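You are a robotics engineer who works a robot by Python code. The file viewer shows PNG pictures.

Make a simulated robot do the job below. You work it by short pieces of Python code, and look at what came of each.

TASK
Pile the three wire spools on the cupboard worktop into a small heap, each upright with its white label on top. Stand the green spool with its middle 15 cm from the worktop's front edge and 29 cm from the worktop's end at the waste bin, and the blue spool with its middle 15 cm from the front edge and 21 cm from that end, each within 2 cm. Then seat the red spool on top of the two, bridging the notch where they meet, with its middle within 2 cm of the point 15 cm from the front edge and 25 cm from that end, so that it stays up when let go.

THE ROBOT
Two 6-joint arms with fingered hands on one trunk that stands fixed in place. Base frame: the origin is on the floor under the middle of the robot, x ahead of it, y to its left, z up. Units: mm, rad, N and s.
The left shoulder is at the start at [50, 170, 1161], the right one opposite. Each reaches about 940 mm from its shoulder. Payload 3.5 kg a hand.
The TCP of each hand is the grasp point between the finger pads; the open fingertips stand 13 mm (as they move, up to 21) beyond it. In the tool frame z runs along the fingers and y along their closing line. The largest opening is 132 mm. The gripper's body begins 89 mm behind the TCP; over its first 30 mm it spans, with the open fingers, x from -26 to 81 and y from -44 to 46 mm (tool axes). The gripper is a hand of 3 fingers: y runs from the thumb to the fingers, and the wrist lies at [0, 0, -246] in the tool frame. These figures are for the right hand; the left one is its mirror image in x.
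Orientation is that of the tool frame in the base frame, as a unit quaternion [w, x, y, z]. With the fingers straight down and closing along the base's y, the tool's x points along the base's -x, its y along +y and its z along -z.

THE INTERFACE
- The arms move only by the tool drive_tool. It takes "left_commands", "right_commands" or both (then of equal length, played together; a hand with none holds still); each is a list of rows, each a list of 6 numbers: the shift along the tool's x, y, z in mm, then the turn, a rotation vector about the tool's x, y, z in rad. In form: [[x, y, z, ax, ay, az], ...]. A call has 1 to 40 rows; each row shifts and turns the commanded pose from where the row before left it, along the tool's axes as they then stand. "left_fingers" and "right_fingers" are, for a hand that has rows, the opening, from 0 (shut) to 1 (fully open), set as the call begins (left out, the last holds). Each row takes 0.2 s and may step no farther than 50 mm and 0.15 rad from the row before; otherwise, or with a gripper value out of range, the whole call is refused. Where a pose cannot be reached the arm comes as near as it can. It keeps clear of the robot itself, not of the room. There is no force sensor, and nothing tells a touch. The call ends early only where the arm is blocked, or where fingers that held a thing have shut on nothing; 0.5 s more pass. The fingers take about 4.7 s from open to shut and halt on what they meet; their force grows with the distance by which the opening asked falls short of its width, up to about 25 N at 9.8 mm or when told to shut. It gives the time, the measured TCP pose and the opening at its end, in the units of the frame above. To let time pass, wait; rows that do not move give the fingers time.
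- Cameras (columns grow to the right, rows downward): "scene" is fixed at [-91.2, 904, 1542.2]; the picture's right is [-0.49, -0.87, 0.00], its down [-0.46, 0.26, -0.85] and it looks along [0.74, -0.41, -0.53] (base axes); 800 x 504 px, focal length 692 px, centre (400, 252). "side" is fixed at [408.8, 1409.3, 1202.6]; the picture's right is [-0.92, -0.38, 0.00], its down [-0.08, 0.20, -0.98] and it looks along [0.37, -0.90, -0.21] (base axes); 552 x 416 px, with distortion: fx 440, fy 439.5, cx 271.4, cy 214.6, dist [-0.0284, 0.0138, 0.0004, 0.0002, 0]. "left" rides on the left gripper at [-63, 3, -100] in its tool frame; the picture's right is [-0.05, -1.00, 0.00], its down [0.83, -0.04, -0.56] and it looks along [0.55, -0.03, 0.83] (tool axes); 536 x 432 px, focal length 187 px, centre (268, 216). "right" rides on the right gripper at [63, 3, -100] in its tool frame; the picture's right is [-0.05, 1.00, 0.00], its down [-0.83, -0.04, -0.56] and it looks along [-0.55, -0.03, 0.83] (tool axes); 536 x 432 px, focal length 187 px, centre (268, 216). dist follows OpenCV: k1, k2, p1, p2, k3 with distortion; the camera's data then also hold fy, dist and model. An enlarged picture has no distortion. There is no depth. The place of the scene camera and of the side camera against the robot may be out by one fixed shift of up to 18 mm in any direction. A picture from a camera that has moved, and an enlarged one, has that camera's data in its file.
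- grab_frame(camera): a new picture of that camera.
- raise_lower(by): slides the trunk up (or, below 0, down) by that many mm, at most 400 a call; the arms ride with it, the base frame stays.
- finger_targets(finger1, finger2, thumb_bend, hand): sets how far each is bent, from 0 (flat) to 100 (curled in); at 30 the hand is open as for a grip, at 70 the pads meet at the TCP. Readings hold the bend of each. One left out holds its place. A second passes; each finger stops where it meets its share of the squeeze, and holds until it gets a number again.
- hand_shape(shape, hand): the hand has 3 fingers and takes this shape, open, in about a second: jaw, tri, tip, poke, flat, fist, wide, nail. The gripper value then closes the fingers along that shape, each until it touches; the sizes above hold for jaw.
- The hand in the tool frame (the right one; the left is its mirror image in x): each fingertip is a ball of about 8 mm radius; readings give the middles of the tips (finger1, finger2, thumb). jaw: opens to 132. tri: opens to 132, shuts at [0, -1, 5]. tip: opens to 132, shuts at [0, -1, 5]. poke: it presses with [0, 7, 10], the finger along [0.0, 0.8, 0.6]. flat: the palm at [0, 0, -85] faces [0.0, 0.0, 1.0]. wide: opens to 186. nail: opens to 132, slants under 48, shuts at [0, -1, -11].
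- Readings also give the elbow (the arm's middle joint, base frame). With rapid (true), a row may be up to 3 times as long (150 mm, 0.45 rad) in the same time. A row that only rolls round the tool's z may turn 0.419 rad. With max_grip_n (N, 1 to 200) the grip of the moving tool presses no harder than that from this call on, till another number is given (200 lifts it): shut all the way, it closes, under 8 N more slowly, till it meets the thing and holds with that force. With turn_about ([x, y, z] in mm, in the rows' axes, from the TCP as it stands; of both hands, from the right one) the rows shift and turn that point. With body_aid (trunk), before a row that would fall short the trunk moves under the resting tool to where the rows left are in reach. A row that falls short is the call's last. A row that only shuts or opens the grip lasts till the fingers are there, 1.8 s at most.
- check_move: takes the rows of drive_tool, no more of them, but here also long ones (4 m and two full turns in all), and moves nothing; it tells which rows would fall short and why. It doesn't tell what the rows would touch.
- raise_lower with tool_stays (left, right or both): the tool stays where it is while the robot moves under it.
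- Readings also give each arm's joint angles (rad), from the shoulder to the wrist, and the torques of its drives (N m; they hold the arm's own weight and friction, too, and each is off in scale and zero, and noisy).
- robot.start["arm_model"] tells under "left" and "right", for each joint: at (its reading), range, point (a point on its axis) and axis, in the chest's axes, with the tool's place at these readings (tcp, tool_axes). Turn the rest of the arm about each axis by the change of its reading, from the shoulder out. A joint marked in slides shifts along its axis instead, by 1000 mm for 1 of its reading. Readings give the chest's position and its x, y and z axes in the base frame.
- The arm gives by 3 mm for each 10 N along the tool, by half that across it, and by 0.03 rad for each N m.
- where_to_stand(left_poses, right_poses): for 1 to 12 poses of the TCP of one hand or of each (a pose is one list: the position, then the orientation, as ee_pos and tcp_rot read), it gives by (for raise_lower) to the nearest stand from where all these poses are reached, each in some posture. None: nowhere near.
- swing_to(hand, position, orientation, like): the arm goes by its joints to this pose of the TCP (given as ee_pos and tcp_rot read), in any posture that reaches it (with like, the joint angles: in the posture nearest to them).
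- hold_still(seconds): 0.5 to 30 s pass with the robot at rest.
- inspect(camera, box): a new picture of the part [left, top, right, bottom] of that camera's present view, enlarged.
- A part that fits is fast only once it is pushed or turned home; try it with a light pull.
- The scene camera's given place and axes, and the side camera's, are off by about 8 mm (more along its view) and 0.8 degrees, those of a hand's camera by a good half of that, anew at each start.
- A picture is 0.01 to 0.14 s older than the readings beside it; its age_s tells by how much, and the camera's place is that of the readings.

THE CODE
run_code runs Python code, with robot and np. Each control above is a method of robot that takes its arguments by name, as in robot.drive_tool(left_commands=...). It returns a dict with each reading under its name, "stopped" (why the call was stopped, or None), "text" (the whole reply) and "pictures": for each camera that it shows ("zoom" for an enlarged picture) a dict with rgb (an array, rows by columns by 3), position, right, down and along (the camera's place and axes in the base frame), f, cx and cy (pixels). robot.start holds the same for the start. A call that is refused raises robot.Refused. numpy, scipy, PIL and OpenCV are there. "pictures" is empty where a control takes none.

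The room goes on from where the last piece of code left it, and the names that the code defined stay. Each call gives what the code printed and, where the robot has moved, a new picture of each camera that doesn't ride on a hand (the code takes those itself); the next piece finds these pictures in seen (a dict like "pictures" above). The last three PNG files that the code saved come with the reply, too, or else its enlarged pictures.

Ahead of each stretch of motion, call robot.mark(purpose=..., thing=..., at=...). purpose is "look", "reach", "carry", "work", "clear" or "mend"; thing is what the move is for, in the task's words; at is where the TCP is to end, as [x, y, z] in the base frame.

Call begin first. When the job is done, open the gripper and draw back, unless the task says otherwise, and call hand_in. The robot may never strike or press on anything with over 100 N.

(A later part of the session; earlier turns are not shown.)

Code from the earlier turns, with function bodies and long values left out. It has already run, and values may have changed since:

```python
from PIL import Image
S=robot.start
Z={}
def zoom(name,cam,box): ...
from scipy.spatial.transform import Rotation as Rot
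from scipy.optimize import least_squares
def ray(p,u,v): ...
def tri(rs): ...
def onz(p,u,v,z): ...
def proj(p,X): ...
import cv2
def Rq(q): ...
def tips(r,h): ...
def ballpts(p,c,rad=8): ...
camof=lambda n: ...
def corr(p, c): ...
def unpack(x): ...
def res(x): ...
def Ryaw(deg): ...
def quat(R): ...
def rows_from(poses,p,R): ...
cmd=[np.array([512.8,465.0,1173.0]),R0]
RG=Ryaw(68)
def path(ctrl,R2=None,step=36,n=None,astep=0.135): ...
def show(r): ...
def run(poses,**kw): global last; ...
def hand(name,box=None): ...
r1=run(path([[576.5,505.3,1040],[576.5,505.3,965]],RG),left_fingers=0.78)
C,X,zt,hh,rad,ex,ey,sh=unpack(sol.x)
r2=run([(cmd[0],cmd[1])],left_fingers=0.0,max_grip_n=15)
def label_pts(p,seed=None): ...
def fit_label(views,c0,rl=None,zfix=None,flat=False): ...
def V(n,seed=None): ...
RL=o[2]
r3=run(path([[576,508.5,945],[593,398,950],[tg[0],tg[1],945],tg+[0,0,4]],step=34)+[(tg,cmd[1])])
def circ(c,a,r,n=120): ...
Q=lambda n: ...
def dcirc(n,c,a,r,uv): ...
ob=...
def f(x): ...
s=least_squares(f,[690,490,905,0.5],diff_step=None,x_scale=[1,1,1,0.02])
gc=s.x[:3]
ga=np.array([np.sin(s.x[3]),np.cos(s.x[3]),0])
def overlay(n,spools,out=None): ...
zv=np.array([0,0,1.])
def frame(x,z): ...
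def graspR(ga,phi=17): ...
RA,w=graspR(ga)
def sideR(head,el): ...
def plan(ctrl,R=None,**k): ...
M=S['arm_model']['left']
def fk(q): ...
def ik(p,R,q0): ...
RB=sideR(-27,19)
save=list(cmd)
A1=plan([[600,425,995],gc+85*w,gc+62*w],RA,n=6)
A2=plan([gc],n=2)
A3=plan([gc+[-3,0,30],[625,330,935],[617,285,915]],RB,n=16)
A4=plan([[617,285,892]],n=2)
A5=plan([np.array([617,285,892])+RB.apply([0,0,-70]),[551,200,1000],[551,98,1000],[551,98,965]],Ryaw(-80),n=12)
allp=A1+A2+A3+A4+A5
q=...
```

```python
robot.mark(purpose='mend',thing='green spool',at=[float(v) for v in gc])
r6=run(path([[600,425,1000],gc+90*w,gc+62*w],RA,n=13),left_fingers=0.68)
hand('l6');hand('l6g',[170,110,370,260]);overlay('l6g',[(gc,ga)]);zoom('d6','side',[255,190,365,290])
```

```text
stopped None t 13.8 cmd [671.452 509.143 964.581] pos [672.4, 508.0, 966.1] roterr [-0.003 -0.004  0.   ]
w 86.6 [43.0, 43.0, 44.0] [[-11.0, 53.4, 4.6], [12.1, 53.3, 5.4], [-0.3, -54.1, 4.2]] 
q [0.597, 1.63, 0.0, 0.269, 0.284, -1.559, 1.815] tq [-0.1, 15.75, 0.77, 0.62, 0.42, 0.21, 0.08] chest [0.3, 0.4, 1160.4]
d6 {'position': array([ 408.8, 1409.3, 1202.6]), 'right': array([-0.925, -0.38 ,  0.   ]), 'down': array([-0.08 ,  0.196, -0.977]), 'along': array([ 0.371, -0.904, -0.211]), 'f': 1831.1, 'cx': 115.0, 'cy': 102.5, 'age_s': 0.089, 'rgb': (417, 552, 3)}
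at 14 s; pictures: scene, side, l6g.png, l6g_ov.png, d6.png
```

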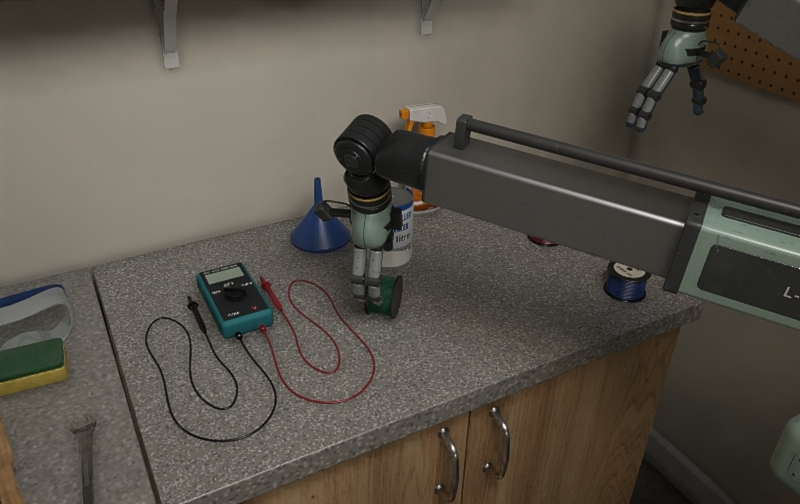

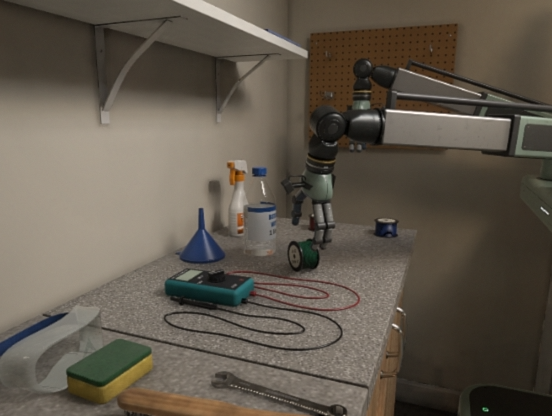

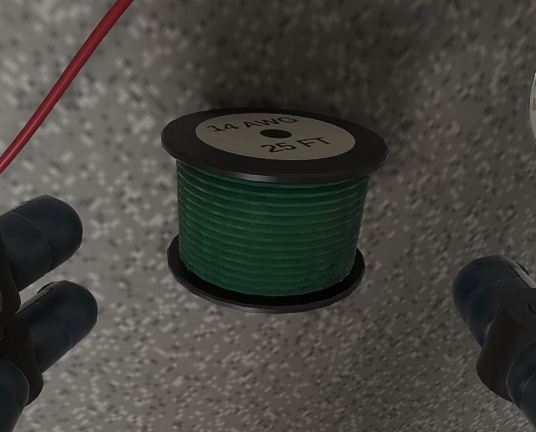

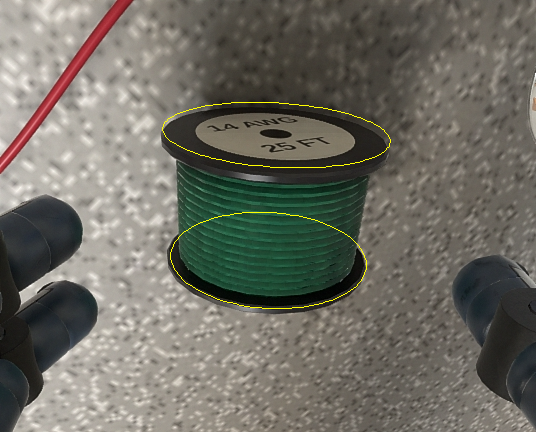

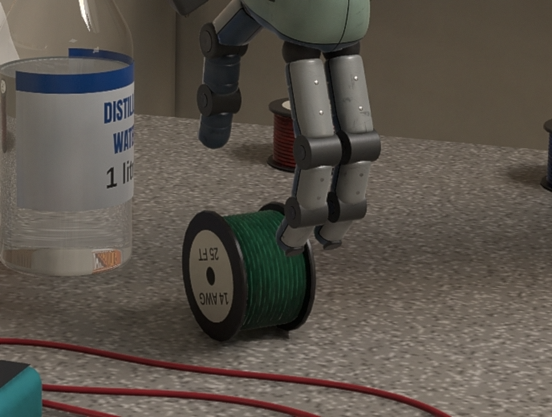

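```python
MOUNT=dict(position=np.array([-63.,3,-100]),right=np.array([-0.0523,-0.9986,0]),down=np.array([0.8306,-0.0435,-0.5552]),along=np.array([0.5544,-0.0291,0.8317]))
def QT(n): return corr(dict(Z[n],**MOUNT),C['left'])
def toolpose(n):
    p=Z[n];B=np.stack([p['right'],p['down'],p['along']],1);Bm=np.stack([MOUNT['right'],MOUNT['down'],MOUNT['along']],1)
    R=Rot.from_matrix(B@Bm.T);return p['position']-R.apply(MOUNT['position']),R
for n,r in [('l0',S),('l1',r1),('l2',r2),('l3',r3),('l6',r6)]:
    tp,tR=toolpose(n);print(n,tp,r['left_ee_pos'],(Rq(r['left_tcp_rot']).inv()*tR).as_rotvec(),fk(r['left_joint angles'])[0])
hand('l6f',[140,130,400,260])
q=QT('l6f');im=np.clip(q['rgb']*2.0,0,255).astype(np.uint8)
im=cv2.resize(im,None,fx=2,fy=2,interpolation=cv2.INTER_CUBIC)
for c in [[-12,52.5,5],[12,52.5,5],[0,-53.5,4]]:
    cv2.polylines(im,[(2*ballpts(q,np.array(c,float),8.5)).round().astype(np.int32)],True,(255,255,0),1)
Image.fromarray(im).save('ov.png')
q=QT('l6g')
ob=[(22.5,(161,133)),(22.5,(388,146)),(22.5,(268,107)),(22.5,(275,172)),(-22.5,(272,313)),(-22.5,(167,262)),(-22.5,(364,270))]
def f(x):
    c=x[:3];a=np.array([-1,x[3],x[4]]);a/=np.linalg.norm(a)
    return np.r_[[np.min(np.linalg.norm(proj(q,circ(c+s*a,a,35.7,4000))-uv,axis=1)) for s,uv in ob],proj(q,c+22.5*a)-(275.5,133.5),x[4]*100,x[3]*30]
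s=least_squares(f,[2,0.5,62,0.001,0.001],x_scale=[1,1,1,.02,.02]);print(s.x,s.fun)
```

```text
l0 [ 511.54   466.2   1173.109] [513.9, 464.6, 1172.3] [-0.     0.001  0.001] [ 513.093  464.619 1174.244]
l1 [576.206 506.058 964.902] [575.8, 505.6, 966.5] [0.001 0.001 0.002] [577.558 505.141 967.723]
l2 [574.567 508.705 901.386] [575.9, 508.0, 901.6] [-0.002 -0.001  0.001] [575.606 507.471 902.101]
l3 [589.678 414.491 951.209] [588.8, 413.3, 950.4] [ 0.    -0.001  0.   ] [588.43  412.816 951.185]
l6 [670.897 509.959 965.367] [672.4, 508.0, 966.1] [ 0.     0.002 -0.001] [671.465 508.825 966.32 ]
[ 1.503 -0.248 61.538 -0.012  0.007] [ 0.021  0.273  0.384  0.063  0.471  0.731  0.562 -0.456 -0.032  0.736 -0.367]
at 14 s; pictures: l6f.png, ov.png
```

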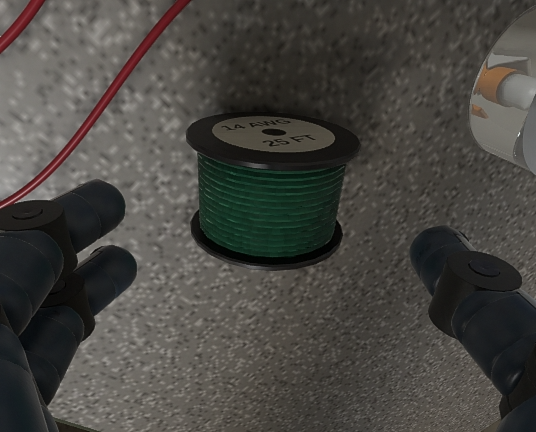

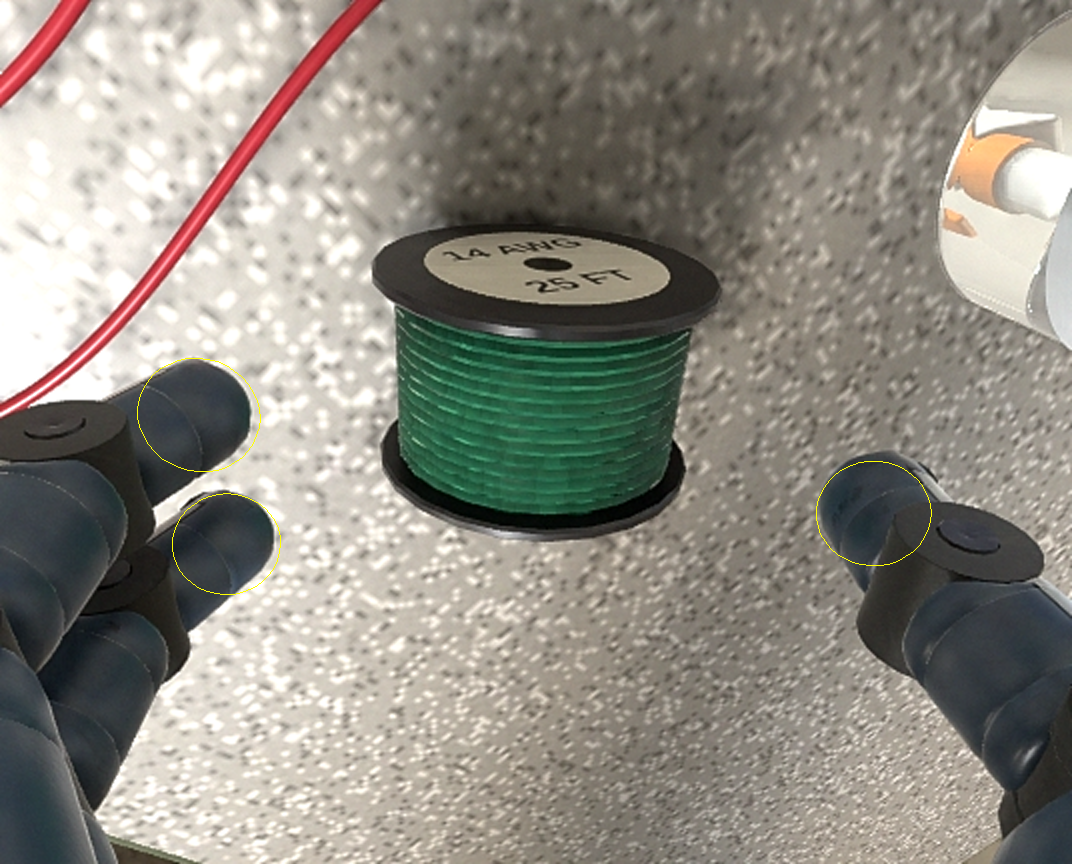

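```python
gp=cmd[0]+cmd[1].apply([1.8,0,62])
robot.mark(purpose='mend',thing='green spool',at=[float(v) for v in gp])
run(path([cmd[0]+cmd[1].apply([1.8,0,25]),gp],n=5))
r7=run([(cmd[0],cmd[1])],left_fingers=54/132,max_grip_n=200)
hand('l7',[170,130,370,290]);zoom('d7','side',[255,200,355,290]);zoom('s7','scene',[335,250,435,345])
```

```text
stopped None t 15.3 cmd [683.638 495.602 905.29 ] pos [684.6, 495.6, 906.2] roterr [-0.003 -0.004  0.   ]
w 86.6 [43.0, 43.0, 44.0] [[-11.0, 53.4, 4.6], [12.1, 53.3, 5.4], [-0.3, -54.1, 4.2]] 
q [0.571, 1.543, 0.0, 0.271, 0.284, -1.468, 1.815] tq [-0.11, 15.78, 0.79, -1.48, 0.36, 0.19, 0.11] chest [0.3, 0.4, 1160.4]
stopped None t 17.0 cmd [683.638 495.602 905.29 ] pos [685.1, 495.8, 904.3] roterr [-0.003 -0.004  0.   ]
w 55.2 [54.0, 53.0, 53.0] [[-11.5, 34.6, 5.0], [11.6, 35.2, 4.7], [-0.7, -36.9, 4.3]] 
q [0.571, 1.543, 0.0, 0.271, 0.284, -1.466, 1.815] tq [0.01, 17.59, 0.78, -1.43, 0.45, 0.16, 0.11] chest [0.4, 0.4, 1160.3]
d7 {'position': array([ 408.8, 1409.3, 1202.6]), 'right': array([-0.925, -0.38 ,  0.   ]), 'down': array([-0.08 ,  0.196, -0.977]), 'along': array([ 0.371, -0.904, -0.211]), 'f': 2035.2, 'cx': 120.2, 'cy': 67.5, 'age_s': 0.092, 'rgb': (417, 552, 3)}
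s7 {'position': array([ -91.2,  904. , 1542.2]), 'right': array([-0.486, -0.874,  0.   ]), 'down': array([-0.464,  0.258, -0.847]), 'along': array([ 0.741, -0.411, -0.531]), 'f': 3673.2, 'cx': 479.6, 'cy': 10.6, 'age_s': 0.125, 'rgb': (504, 800, 3)}
at 17 s; pictures: scene, side, l7.png, d7.png, s7.png
```

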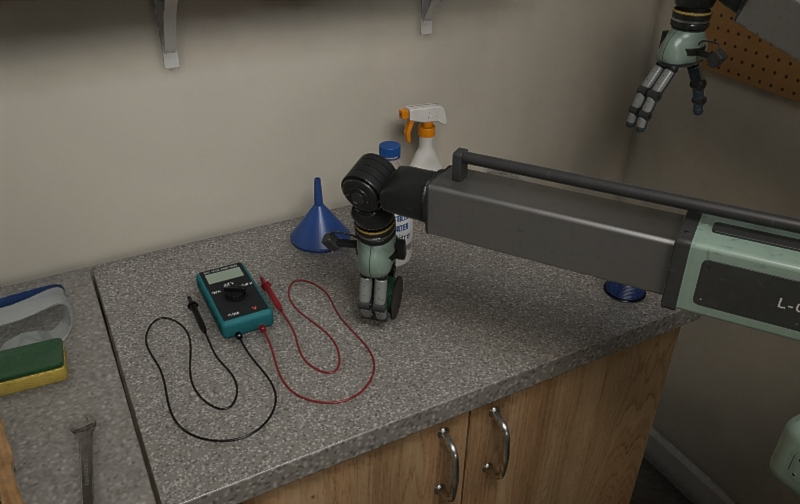

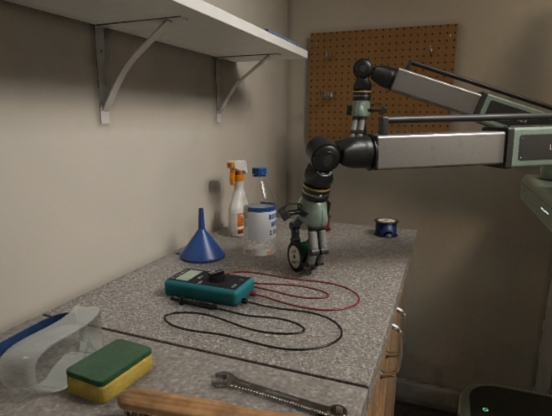

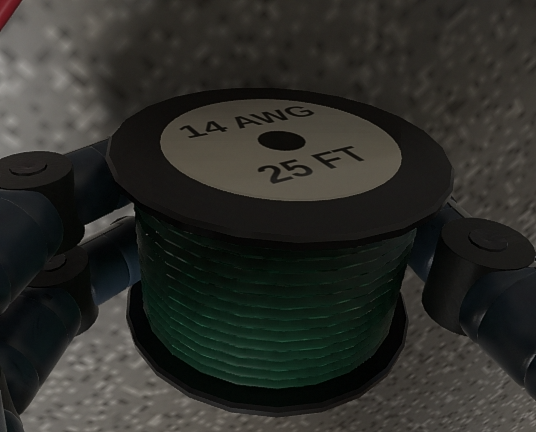

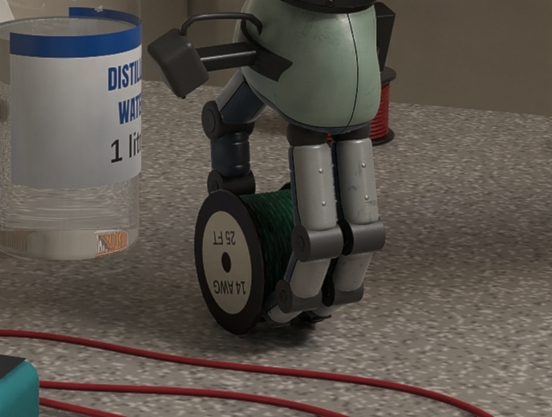

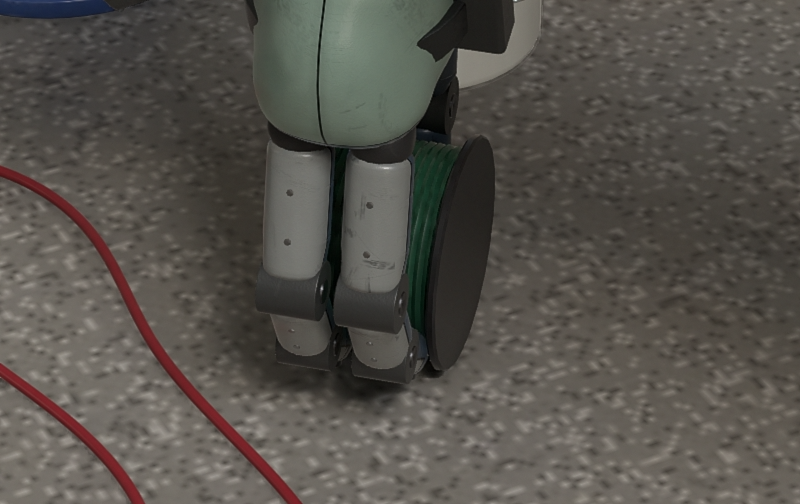

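```python
def fit_tool(n,ob,hole,x0,a0):
    q=QT(n);a0=np.array(a0,float);u=np.cross(a0,[0.01,1,0.02]);u/=np.linalg.norm(u);v=np.cross(a0,u)
    def ax(x): a=a0+x[3]*u+x[4]*v;return a/np.linalg.norm(a)
    def f(x):
        c=x[:3];a=ax(x)
        return np.r_[[np.min(np.linalg.norm(proj(q,circ(c+s*a,a,r,6000))-uv,axis=1)) for s,r,uv in ob],proj(q,c+22.5*a)-hole]
    s=least_squares(f,np.r_[x0,0.001,0.001],x_scale=[1,1,1,.02,.02]);return s.x[:3],ax(s.x),s.fun
ob=[(22.5,35.7,(107,162)),(22.5,35.7,(454,180)),(22.5,35.7,(275,88)),(22.5,35.7,(300,242)),(-22.5,35.7,(270,417)),(-22.5,35.7,(126,305)),(-22.5,35.7,(408,325)),(22.5,25.4,(160,146)),(22.5,25.4,(402,157)),(22.5,25.4,(285,201)),(22.5,25.4,(275,100))]
print(fit_tool('l7',ob,(282,140),[0,0,-8],[-1,0,0]))
print(tri([ray(Q('d7'),226,263),ray(Q('l7'),282,140)]),gc+22.5*ga)
```

```text
(array([-0.795, -0.247, -1.264]), array([-1.   , -0.01 , -0.005]), array([ 0.606,  0.773,  1.689,  3.22 ,  1.36 ,  2.238,  2.329,  0.941,  0.548,  2.488,  0.497, -0.971,  1.349]))
(array([700.931, 510.497, 902.848]), [0.6, 0.6]) [700.006 513.563 905.29 ]
at 17 s; pictures: none, as the robot has not moved
```

```python
robot.mark(purpose='mend',thing='green spool',at=[617,285,892])
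r8=run([(cmd[0]+[0,0,dz],cmd[1]) for dz in (2,7,14,20)],left_fingers=50.8/132)
hand('l8',[170,130,370,290]);zoom('d8','side',[255,200,355,290])
```

```text
stopped None t 18.3 cmd [683.638 495.602 925.29 ] pos [684.1, 496.1, 924.9] roterr [-0.003 -0.004  0.   ]
w 54.4 [54.0, 54.0, 53.0] [[-11.9, 33.9, 4.9], [11.6, 35.2, 4.7], [-0.7, -36.9, 4.3]] 
q [0.571, 1.573, 0.0, 0.271, 0.283, -1.494, 1.824] tq [0.2, 17.7, 0.7, -0.67, 0.47, 0.06, 0.1] chest [0.4, 0.4, 1160.3]
d8 {'position': array([ 408.8, 1409.3, 1202.6]), 'right': array([-0.925, -0.38 ,  0.   ]), 'down': array([-0.08 ,  0.196, -0.977]), 'along': array([ 0.371, -0.904, -0.211]), 'f': 2035.2, 'cx': 120.2, 'cy': 67.5, 'age_s': 0.057, 'rgb': (417, 552, 3)}
at 18 s; pictures: scene, side, l8.png, d8.png
```

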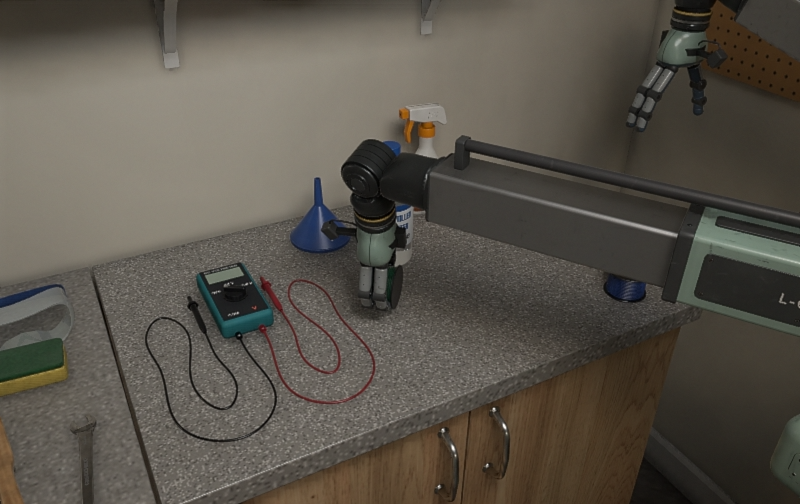

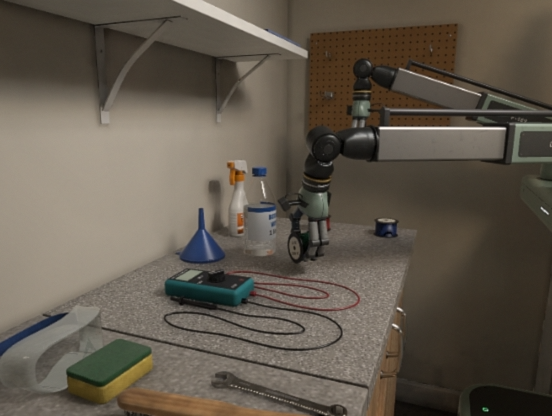

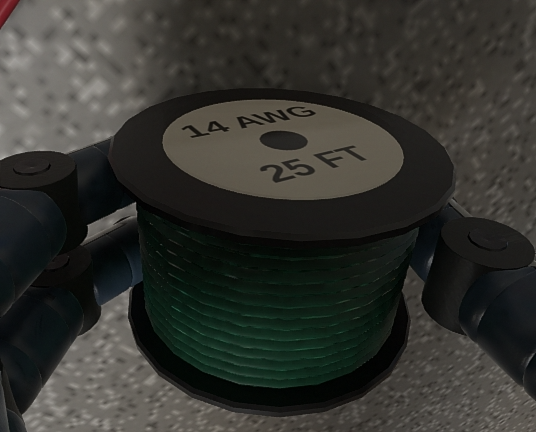

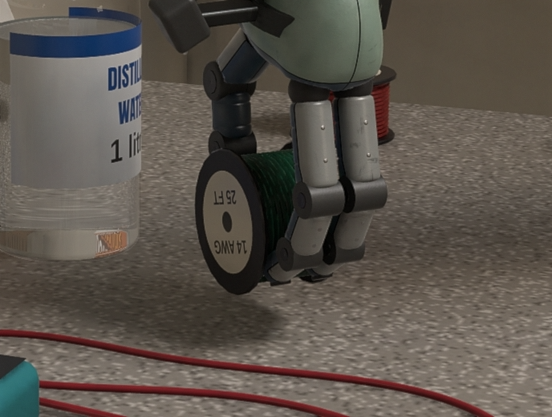

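```python
p3,R3=np.array(r3['left_ee_pos']),Rq(r3['left_tcp_rot'])
for uv in [(753,104),(759,44),(729,104)]:
    o,d=ray(Q('s4'),*uv);o=R3.inv().apply(o-p3);d=R3.inv().apply(d)
    print([ (o+d*(y-o[1])/d[1]).round(0) for y in (0,10)])
RB=sideR(-35,16)
pre=np.array([617,285,913.])
A3=path([cmd[0]+[-12,-35,8],[628,325,930],pre],RB,n=20)
print(robot.check_move(left_commands=rows_from(A3+[(pre+[0,0,-22],RB),(pre+[0,0,-22]+RB.apply([0,0,-60]),RB)],*cmd))['text'])
q=np.array(r8['left_joint angles'])
for p,R in A3:
    q=ik(p,R,q);wr=p+R.apply([0,0,-246]);a=R.apply([-1,0,0])
    print(p.round(0),wr.round(0),q.round(2),'spool',round(p[2]-zt-22.5*abs(a[2])-36*np.hypot(a[0],a[1])),'fing',round(min((p+R.apply(v))[2] for v in ([22,60,-12],[22,75,-42],[10,-75,-42]))-zt),'box',round((p+R.apply([41,0,-97]))[2]-zt))
```

```text
[array([  43.,    0., -101.]), array([  40.,   10., -107.])]
[array([  42.,    0., -131.]), array([  40.,   10., -136.])]
[array([  32.,    0., -102.]), array([  29.,   10., -108.])]
every row is in reach
left fingertips at the last pose, as now bent (base frame): [[597.0, 341.0, 918.0], [592.0, 346.0, 895.0], [553.0, 286.0, 906.0]]
[683. 492. 926.] [ 625.  540. 1160.] [ 0.57  1.57  0.    0.26  0.3  -1.48  1.8 ] spool 21 fing 50 box 149
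[681. 487. 927.] [ 617.  534. 1160.] [ 0.57  1.57  0.    0.25  0.31 -1.45  1.76] spool 21 fing 49 box 148
[678. 479. 928.] [ 605.  525. 1159.] [ 0.57  1.57  0.    0.24  0.33 -1.42  1.71] spool 21 fing 48 box 146
[675. 470. 929.] [ 590.  515. 1156.] [ 0.57  1.56  0.    0.22  0.36 -1.37  1.65] spool 22 fing 47 box 144
[671. 459. 930.] [ 574.  504. 1152.] [ 0.57  1.56  0.    0.2   0.39 -1.32  1.57] spool 22 fing 45 box 140
[667. 447. 931.] [ 556.  493. 1146.] [ 0.57  1.55  0.    0.18  0.44 -1.26  1.47] spool 21 fing 43 box 135
[663. 433. 932.] [ 537.  482. 1138.] [ 0.57  1.53  0.    0.16  0.49 -1.21  1.36] spool 21 fing 41 box 129
[658. 419. 932.] [ 519.  471. 1128.] [ 0.57  1.51  0.    0.14  0.56 -1.15  1.24] spool 21 fing 38 box 122
[654. 405. 932.] [ 501.  462. 1116.] [ 0.58  1.49  0.    0.12  0.64 -1.1   1.1 ] spool 21 fing 36 box 114
[649. 390. 932.] [ 484.  453. 1103.] [ 0.58  1.46  0.    0.1   0.73 -1.05  0.94] spool 20 fing 35 box 105
[644. 375. 931.] [ 469.  446. 1089.] [ 0.58  1.43  0.    0.09  0.84 -1.02  0.77] spool 20 fing 34 box 96
[640. 360. 930.] [ 456.  440. 1073.] [ 0.59  1.39  0.    0.08  0.94 -1.    0.6 ] spool 20 fing 33 box 87
[635. 346. 928.] [ 446.  435. 1058.] [ 0.59  1.36  0.    0.07  1.04 -1.    0.43] spool 20 fing 32 box 78
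[631. 333. 926.] [ 438.  431. 1043.] [ 0.59  1.32  0.    0.06  1.14 -1.01  0.27] spool 20 fing 31 box 69
[627. 321. 924.] [ 432.  427. 1028.] [ 0.59  1.29  0.    0.06  1.22 -1.03  0.12] spool 19 fing 30 box 60
[624. 310. 921.] [ 428.  425. 1015.] [ 0.59  1.26  0.    0.06  1.29 -1.05 -0.01] spool 18 fing 29 box 52
[621. 301. 919.] [ 425.  423. 1003.] [ 0.59  1.23  0.    0.06  1.35 -1.08 -0.12] spool 16 fing 29 box 45
[619. 294. 916.] [424. 422. 993.] [ 0.59  1.21  0.    0.06  1.39 -1.1  -0.2 ] spool 15 fing 28 box 39
[618. 288. 914.] [423. 421. 985.] [ 0.59  1.2   0.    0.06  1.42 -1.12 -0.26] spool 14 fing 27 box 34
[617. 285. 913.] [423. 421. 981.] [ 0.59  1.19  0.    0.06  1.43 -1.13 -0.3 ] spool 13 fing 26 box 32
at 18 s; pictures: scene, side
```

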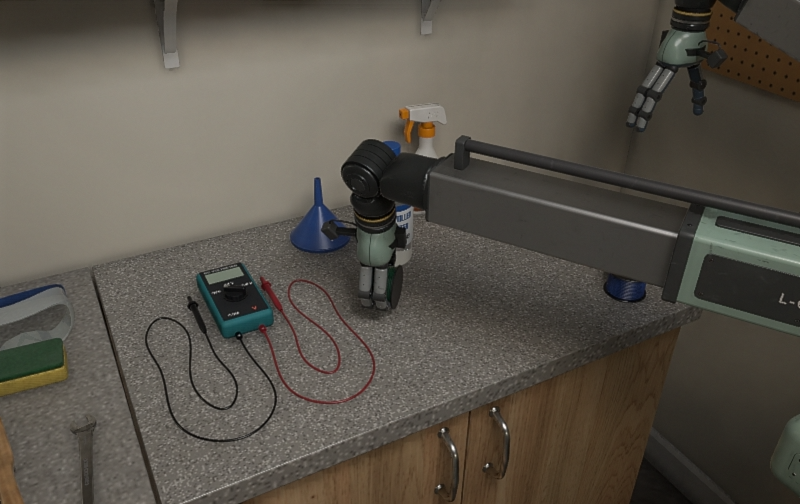

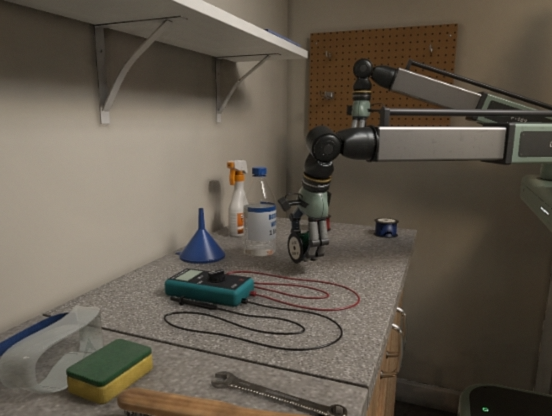

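```python
robot.mark(purpose='carry',thing='green spool',at=[617,285,893])
r9=run(A3)
hand('l9',[170,130,370,290]);zoom('d9','side',[305,190,455,300]);zoom('s9','scene',[420,220,570,360])
```

```text
stopped None t 22.6 cmd [617. 285. 913.] pos [617.7, 284.6, 913.4] roterr [ 0.003  0.002 -0.   ]
w 54.0 [54.0, 54.0, 53.0] [[-12.0, 35.1, 4.5], [11.6, 35.2, 4.7], [-0.7, -36.9, 4.3]] 
q [0.59, 1.194, 0.0, 0.065, 1.428, -1.134, -0.291] tq [0.0, 11.24, 0.77, -9.84, 1.31, -0.42, 0.06] chest [0.2, 0.2, 1160.4]
d9 {'position': array([ 408.8, 1409.3, 1202.6]), 'right': array([-0.925, -0.38 ,  0.   ]), 'down': array([-0.08 ,  0.196, -0.977]), 'along': array([ 0.371, -0.904, -0.211]), 'f': 1609.2, 'cx': -123.0, 'cy': 96.7, 'age_s': 0.068, 'rgb': (417, 552, 3)}
s9 {'position': array([ -91.2,  904. , 1542.2]), 'right': array([-0.486, -0.874,  0.   ]), 'down': array([-0.464,  0.258, -0.847]), 'along': array([ 0.741, -0.411, -0.531]), 'f': 2492.5, 'cx': 58.0, 'cy': 115.2, 'age_s': 0.102, 'rgb': (504, 800, 3)}
at 23 s; pictures: scene, side, l9.png, d9.png, s9.png
```

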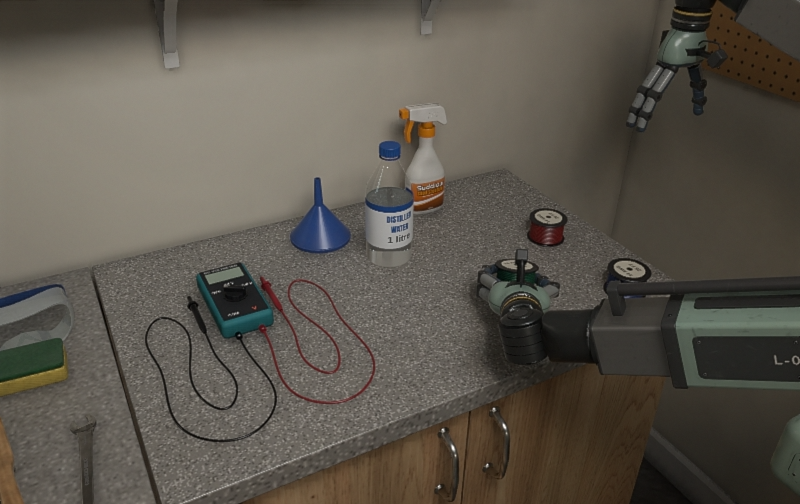

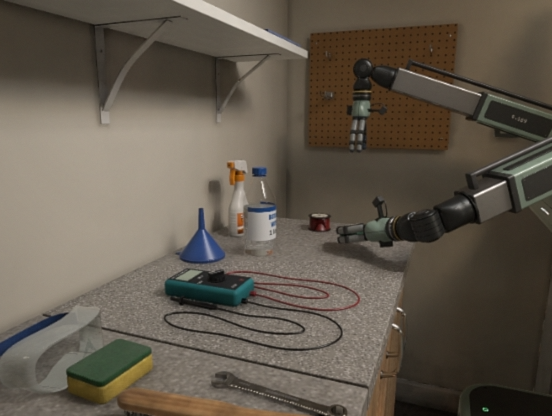

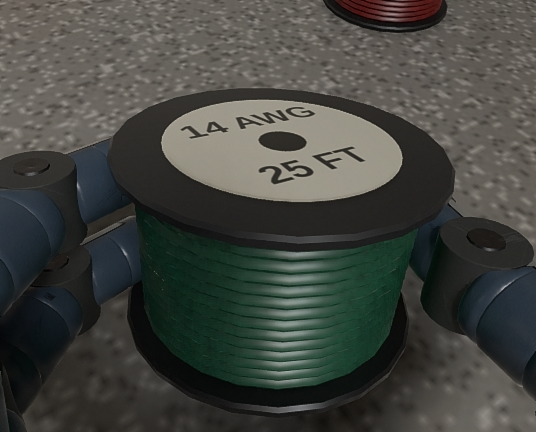

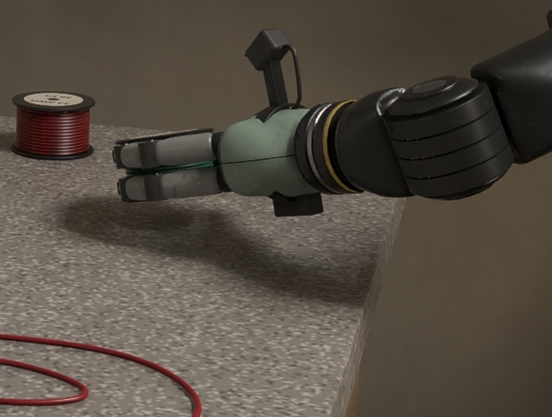

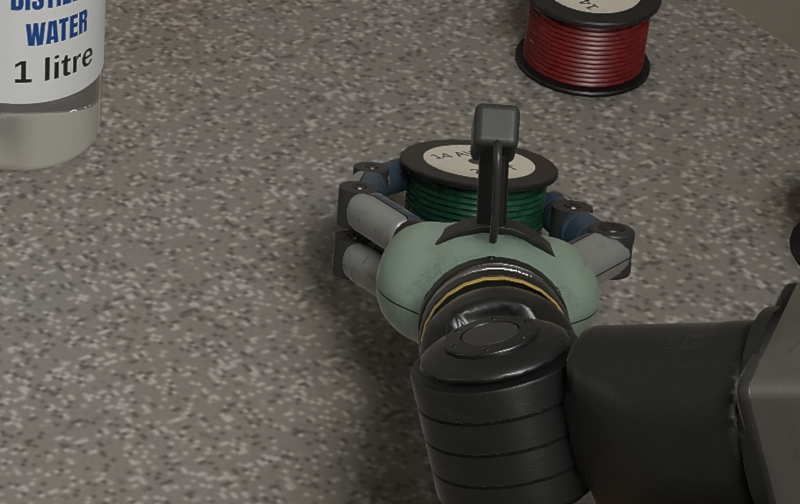

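```python
hd=np.array([np.cos(np.radians(-35)),np.sin(np.radians(-35)),0])
base=np.array([616.5,285,0])
r10=run([(base+f*hd+[0,0,z],RB) for f,z in [(3,909),(6.5,903.5),(7,899.5),(4.5,896.5),(2,894)]])
hand('l10',[170,130,370,290]);zoom('d10','side',[305,190,455,300]);zoom('s10','scene',[460,235,570,330])
```

```text
stopped None t 24.2 cmd [618.138 283.853 894.   ] pos [619.5, 282.9, 894.2] roterr [ 0.001 -0.    -0.002]
w 53.7 [54.0, 54.0, 53.0] [[-12.2, 33.5, 4.2], [11.6, 35.2, 4.7], [-0.7, -36.9, 4.3]] 
q [0.586, 1.155, 0.0, 0.072, 1.449, -1.127, -0.333] tq [0.22, 10.81, 0.84, -10.22, 0.81, -0.26, 0.13] chest [0.1, 0.2, 1160.4]
d10 {'position': array([ 408.8, 1409.3, 1202.6]), 'right': array([-0.925, -0.38 ,  0.   ]), 'down': array([-0.08 ,  0.196, -0.977]), 'along': array([ 0.371, -0.904, -0.211]), 'f': 1609.2, 'cx': -123.0, 'cy': 96.7, 'age_s': 0.066, 'rgb': (417, 552, 3)}
s10 {'position': array([ -91.2,  904. , 1542.2]), 'right': array([-0.486, -0.874,  0.   ]), 'down': array([-0.464,  0.258, -0.847]), 'along': array([ 0.741, -0.411, -0.531]), 'f': 3673.2, 'cx': -210.1, 'cy': 90.2, 'age_s': 0.1, 'rgb': (504, 800, 3)}
at 24 s; pictures: scene, side, l10.png, d10.png, s10.png
```

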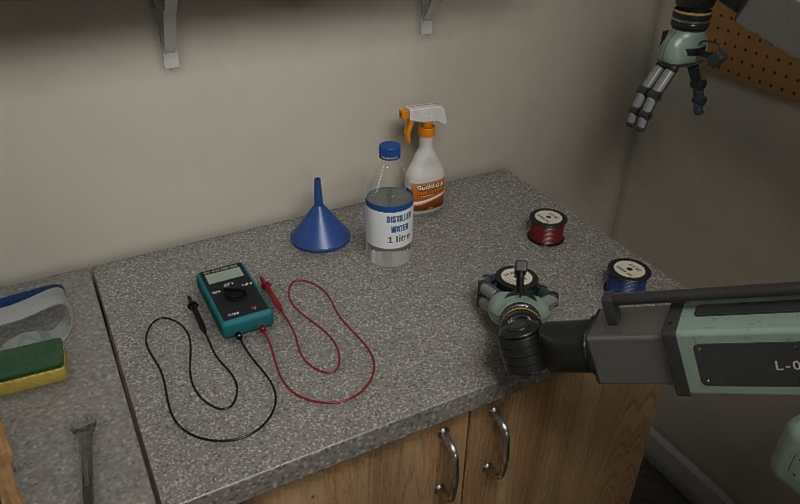

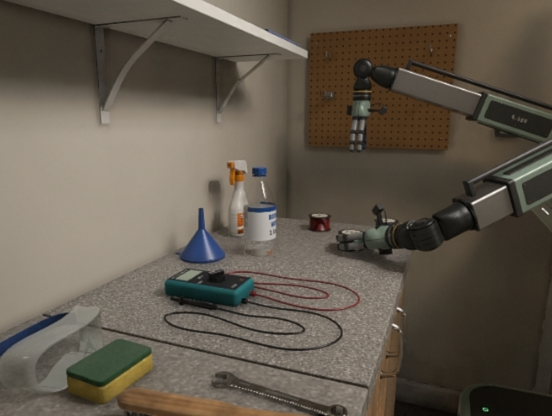

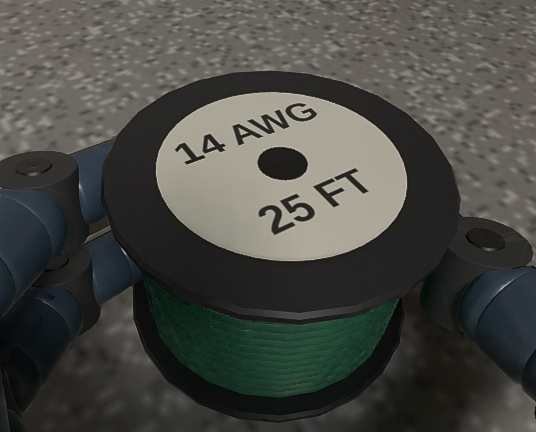

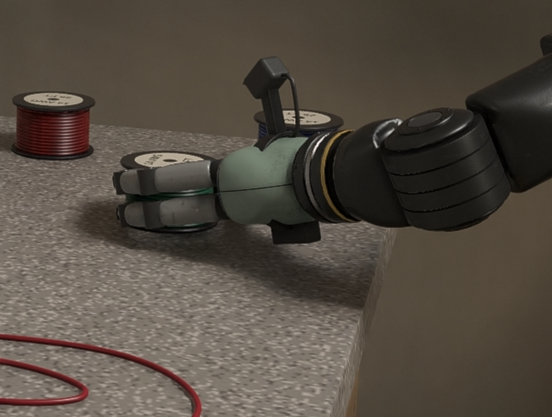

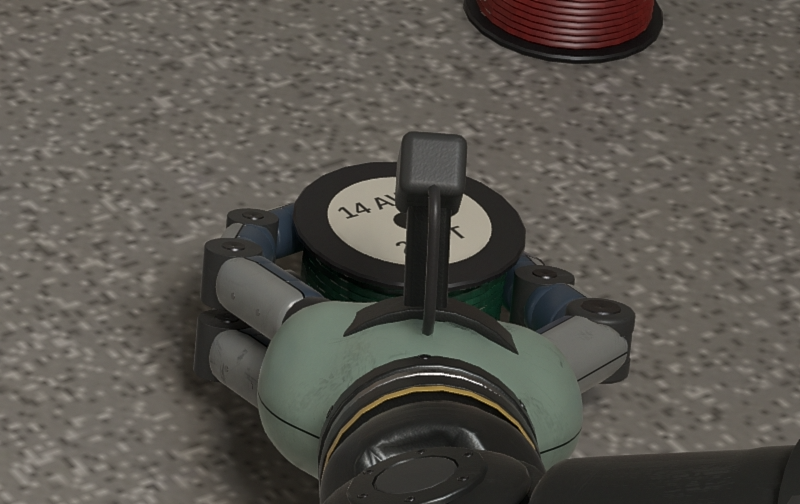

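```python
def rel(p): return round(float((p-X['fc'])@ex),1),round(float((p-X['fc'])@ey),1),round(float(p[2]-zt),1)
o=fit_label([V('l10',(283,163))],[617,285,914],rl=RL);print(o,rel(o[0]))
t=tri([ray(Q('l10'),283,163),ray(Q('d10'),168,159),ray(Q('s10'),410,218)]);print(t,rel(t[0]))
```

```text
(array([616.684, 286.181, 917.043]), array([ 1.008, -0.868]), np.float64(25.395817797261433), np.float64(0.08069704345645151)) (149.8, 290.9, 48.2)
(array([618.933, 283.742, 915.558]), [1.2, 0.8, 0.8]) (152.1, 288.4, 46.7)
at 24 s; pictures: none, as the robot has not moved
```

```python
RV=Ryaw(-80)
bl=X['blue'].copy()
A5=path([[617.5,284.3,965],[600,240,985],[bl[0],bl[1]+5,990],[bl[0],bl[1],955]],RV,n=16)
chk=robot.check_move(left_commands=rows_from(A5,*cmd))['text'];print(chk)
g=np.array([618,284.5])
for p,R in A5[:7]:
    t=p+R.apply([[-12,52,5],[12,52,5],[0,-53,4]]);print(p.round(0),(np.linalg.norm(t[:,:2]-g,axis=1)-44.5).round(0),(t[:,2]-8.5-915).round(0))
```

```text
every row is in reach
left fingertips at the last pose, as now bent (base frame): [[588.0, 93.0, 950.0], [584.0, 117.0, 950.0], [516.0, 92.0, 951.0]]
[618. 284. 900.] [8. 7. 9.] [-13. -36. -25.]
[618. 284. 910.] [7. 7. 9.] [ -2. -25. -16.]
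[617. 283. 925.] [ 6.  6. 10.] [13. -9. -3.]
[616. 280. 942.] [ 4.  4. 13.] [31. 10. 13.]
[614. 274. 961.] [-1. -2. 19.] [50. 30. 31.]
[608. 260. 976.] [ -9. -14.  33.] [65. 46. 44.]
[600. 238. 982.] [ -5. -21.  54.] [69. 53. 48.]
at 24 s; pictures: scene, side
```

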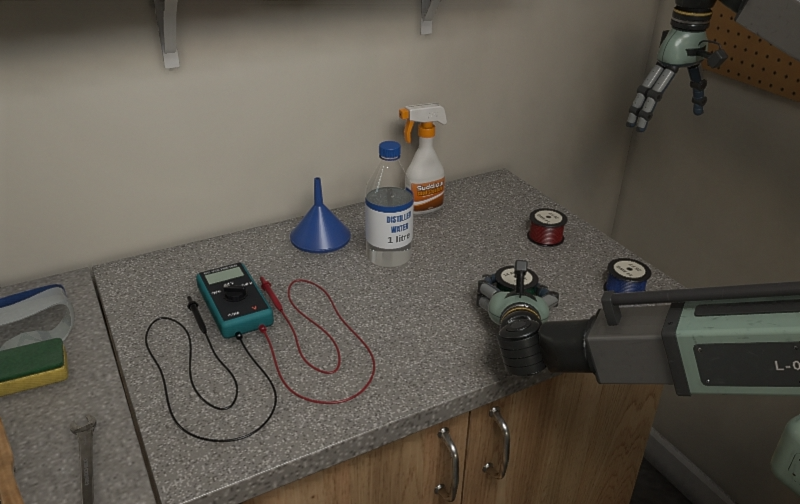

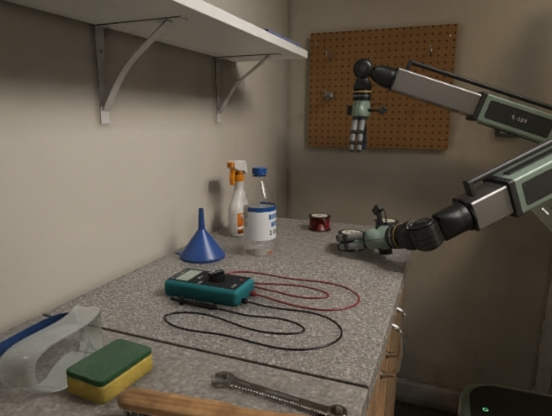

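```python
robot.mark(purpose='clear',thing='green spool',at=[614,274,961])
r11=run([(cmd[0],cmd[1])],left_fingers=0.73)
hand('l11',[170,130,370,290])
o=fit_label([V('l11',(283,163))],[617,285,914],rl=RL);print(o,rel(o[0]))
if np.linalg.norm(o[0][:2]-[616.7,286.2])<3.5 and np.abs(o[1]).max()<3:
    robot.mark(purpose='reach',thing='blue spool',at=[float(bl[0]),float(bl[1]),897])
    r12=run(A5)
    hand('l12');hand('l12b',[200,120,340,235])
    print(fit_label([V('l12b')],bl,rl=RL),fit_label([V('l12b')],bl,zfix=zt+hh),toolpose('l12')[0])
```

```text
stopped None t 25.6 cmd [618.138 283.853 894.   ] pos [619.5, 283.0, 894.3] roterr [ 0.     0.002 -0.001]
w 95.8 [41.0, 41.0, 41.0] [[-12.5, 56.6, 4.5], [12.4, 55.8, 4.9], [0.4, -56.8, 5.0]] 
q [0.586, 1.157, 0.0, 0.072, 1.445, -1.126, -0.332] tq [0.12, 10.83, 0.76, -10.3, 0.89, -0.28, 0.08] chest [0.1, 0.2, 1160.4]
(array([616.125, 287.053, 916.185]), array([-0.108,  0.154]), np.float64(25.39581888939649), np.float64(0.06810736700613447)) (149.3, 291.7, 47.4)
stopped None t 29.2 cmd [550.689  98.375 955.   ] pos [553.6, 98.7, 954.3] roterr [-0.002  0.001  0.   ]
w 95.6 [41.0, 41.0, 41.0] [[-12.5, 56.6, 4.5], [12.4, 55.8, 4.9], [0.4, -56.8, 5.0]] 
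q [-0.141, 1.651, 0.0, 0.089, 0.0, -1.649, 0.318] tq [-0.22, 11.47, 0.86, 1.13, 0.01, 0.05, 0.08] chest [-0.2, 0.5, 1160.4]
(array([549.601, 100.913, 915.553]), array([-0.065,  0.052]), np.float64(25.39581886974517), np.float64(0.06747826557531972)) (array([549.412, 101.562, 914.164]), array([-0.064,  0.049]), np.float64(25.64700664177719), np.float64(0.06814666028861997)) [552.001 100.235 955.52 ]
at 29 s; pictures: scene, side, l11.png, l12.png, l12b.png
```

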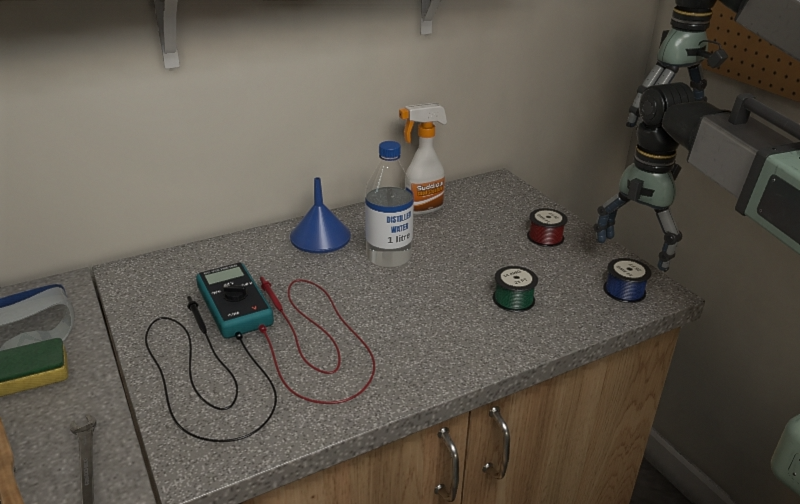

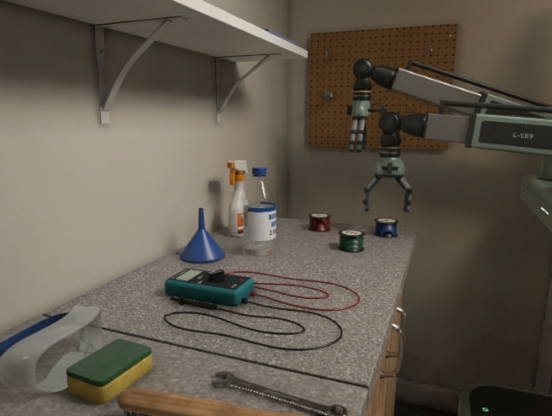

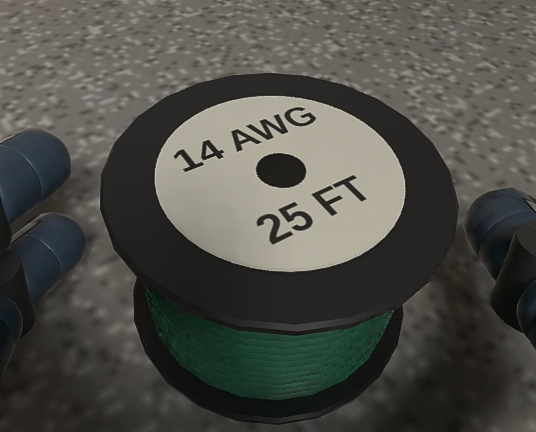

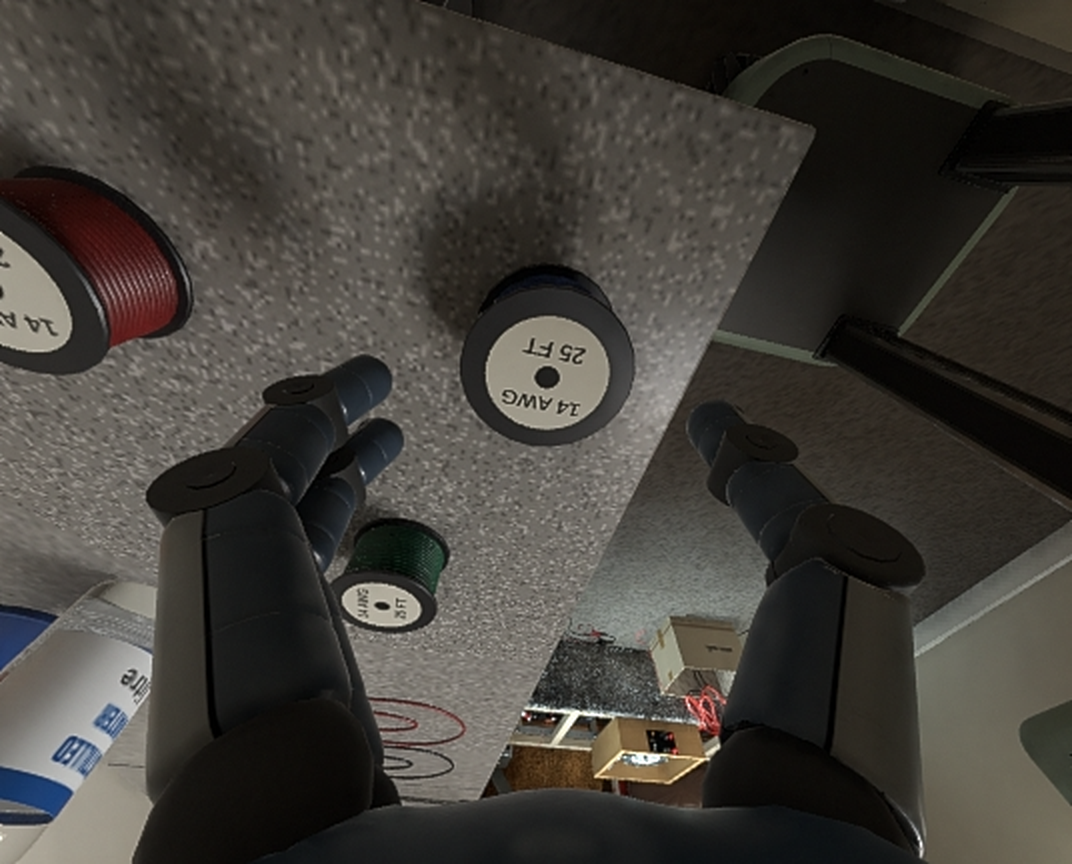

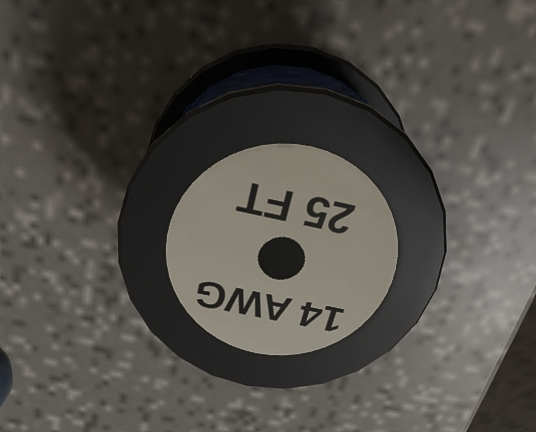

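```python
q=Q('l12')
print('corner',onz(q,815,128,870.3),'end',onz(q,420,0,870.3),'front',onz(q,712,340,870.3),onz(q,580,600,870.3),'green',onz(q,382,606,915.5),'red',onz(q,-4,291,915.5))
bp=np.array([548.3,99.1,897.])
robot.mark(purpose='reach',thing='blue spool',at=list(bp))
run(path([[bp[0],bp[1],935],bp],n=4))
r13=run([(cmd[0],cmd[1])],left_fingers=49.5/132)
hand('l13',[190,145,360,285]);zoom('d13','side',[335,185,425,260])
o=fit_label([V('l13')],bl,rl=RL);print(o,o[0]-toolpose('l13')[0])
```

```text
corner [468.261  -3.96  870.3  ] end [618.517  -4.222 870.3  ] front [466.386  82.334 870.3  ] [466.002 319.938 870.3  ] green [616.922 287.228 915.5  ] red [752.907 111.927 915.5  ]
stopped None t 30.5 cmd [548.3  99.1 897. ] pos [549.6, 99.4, 897.1] roterr [-0.001 -0.002  0.   ]
w 95.6 [41.0, 41.0, 41.0] [[-12.5, 56.6, 4.5], [12.4, 55.8, 4.9], [0.4, -56.8, 5.0]] 
q [-0.141, 1.538, 0.0, 0.084, 0.0, -1.536, 0.316] tq [0.21, 11.19, 0.83, -1.62, 0.07, 0.14, 0.09] chest [-0.3, 0.6, 1160.4]
stopped None t 32.4 cmd [548.3  99.1 897. ] pos [549.7, 99.4, 897.2] roterr [-0.003 -0.     0.   ]
w 52.9 [56.0, 55.0, 52.0] [[-12.4, 32.8, 5.1], [12.2, 33.5, 5.3], [0.4, -37.7, 4.7]] 
q [-0.141, 1.538, 0.0, 0.084, 0.0, -1.534, 0.316] tq [0.1, 11.69, 0.73, -2.08, 0.11, -0.08, 0.12] chest [-0.3, 0.6, 1160.4]
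d13 {'position': array([ 408.8, 1409.3, 1202.6]), 'right': array([-0.925, -0.38 ,  0.   ]), 'down': array([-0.08 ,  0.196, -0.977]), 'along': array([ 0.371, -0.904, -0.211]), 'f': 2436.7, 'cx': -327.0, 'cy': 164.5, 'age_s': 0.074, 'rgb': (417, 552, 3)}
(array([548.223,  99.885, 916.687]), array([1.343, 0.445]), np.float64(25.3958181520116), np.float64(0.07115359309416779)) [-0.905  0.297 18.491]
at 32 s; pictures: scene, side, l13.png, d13.png
```

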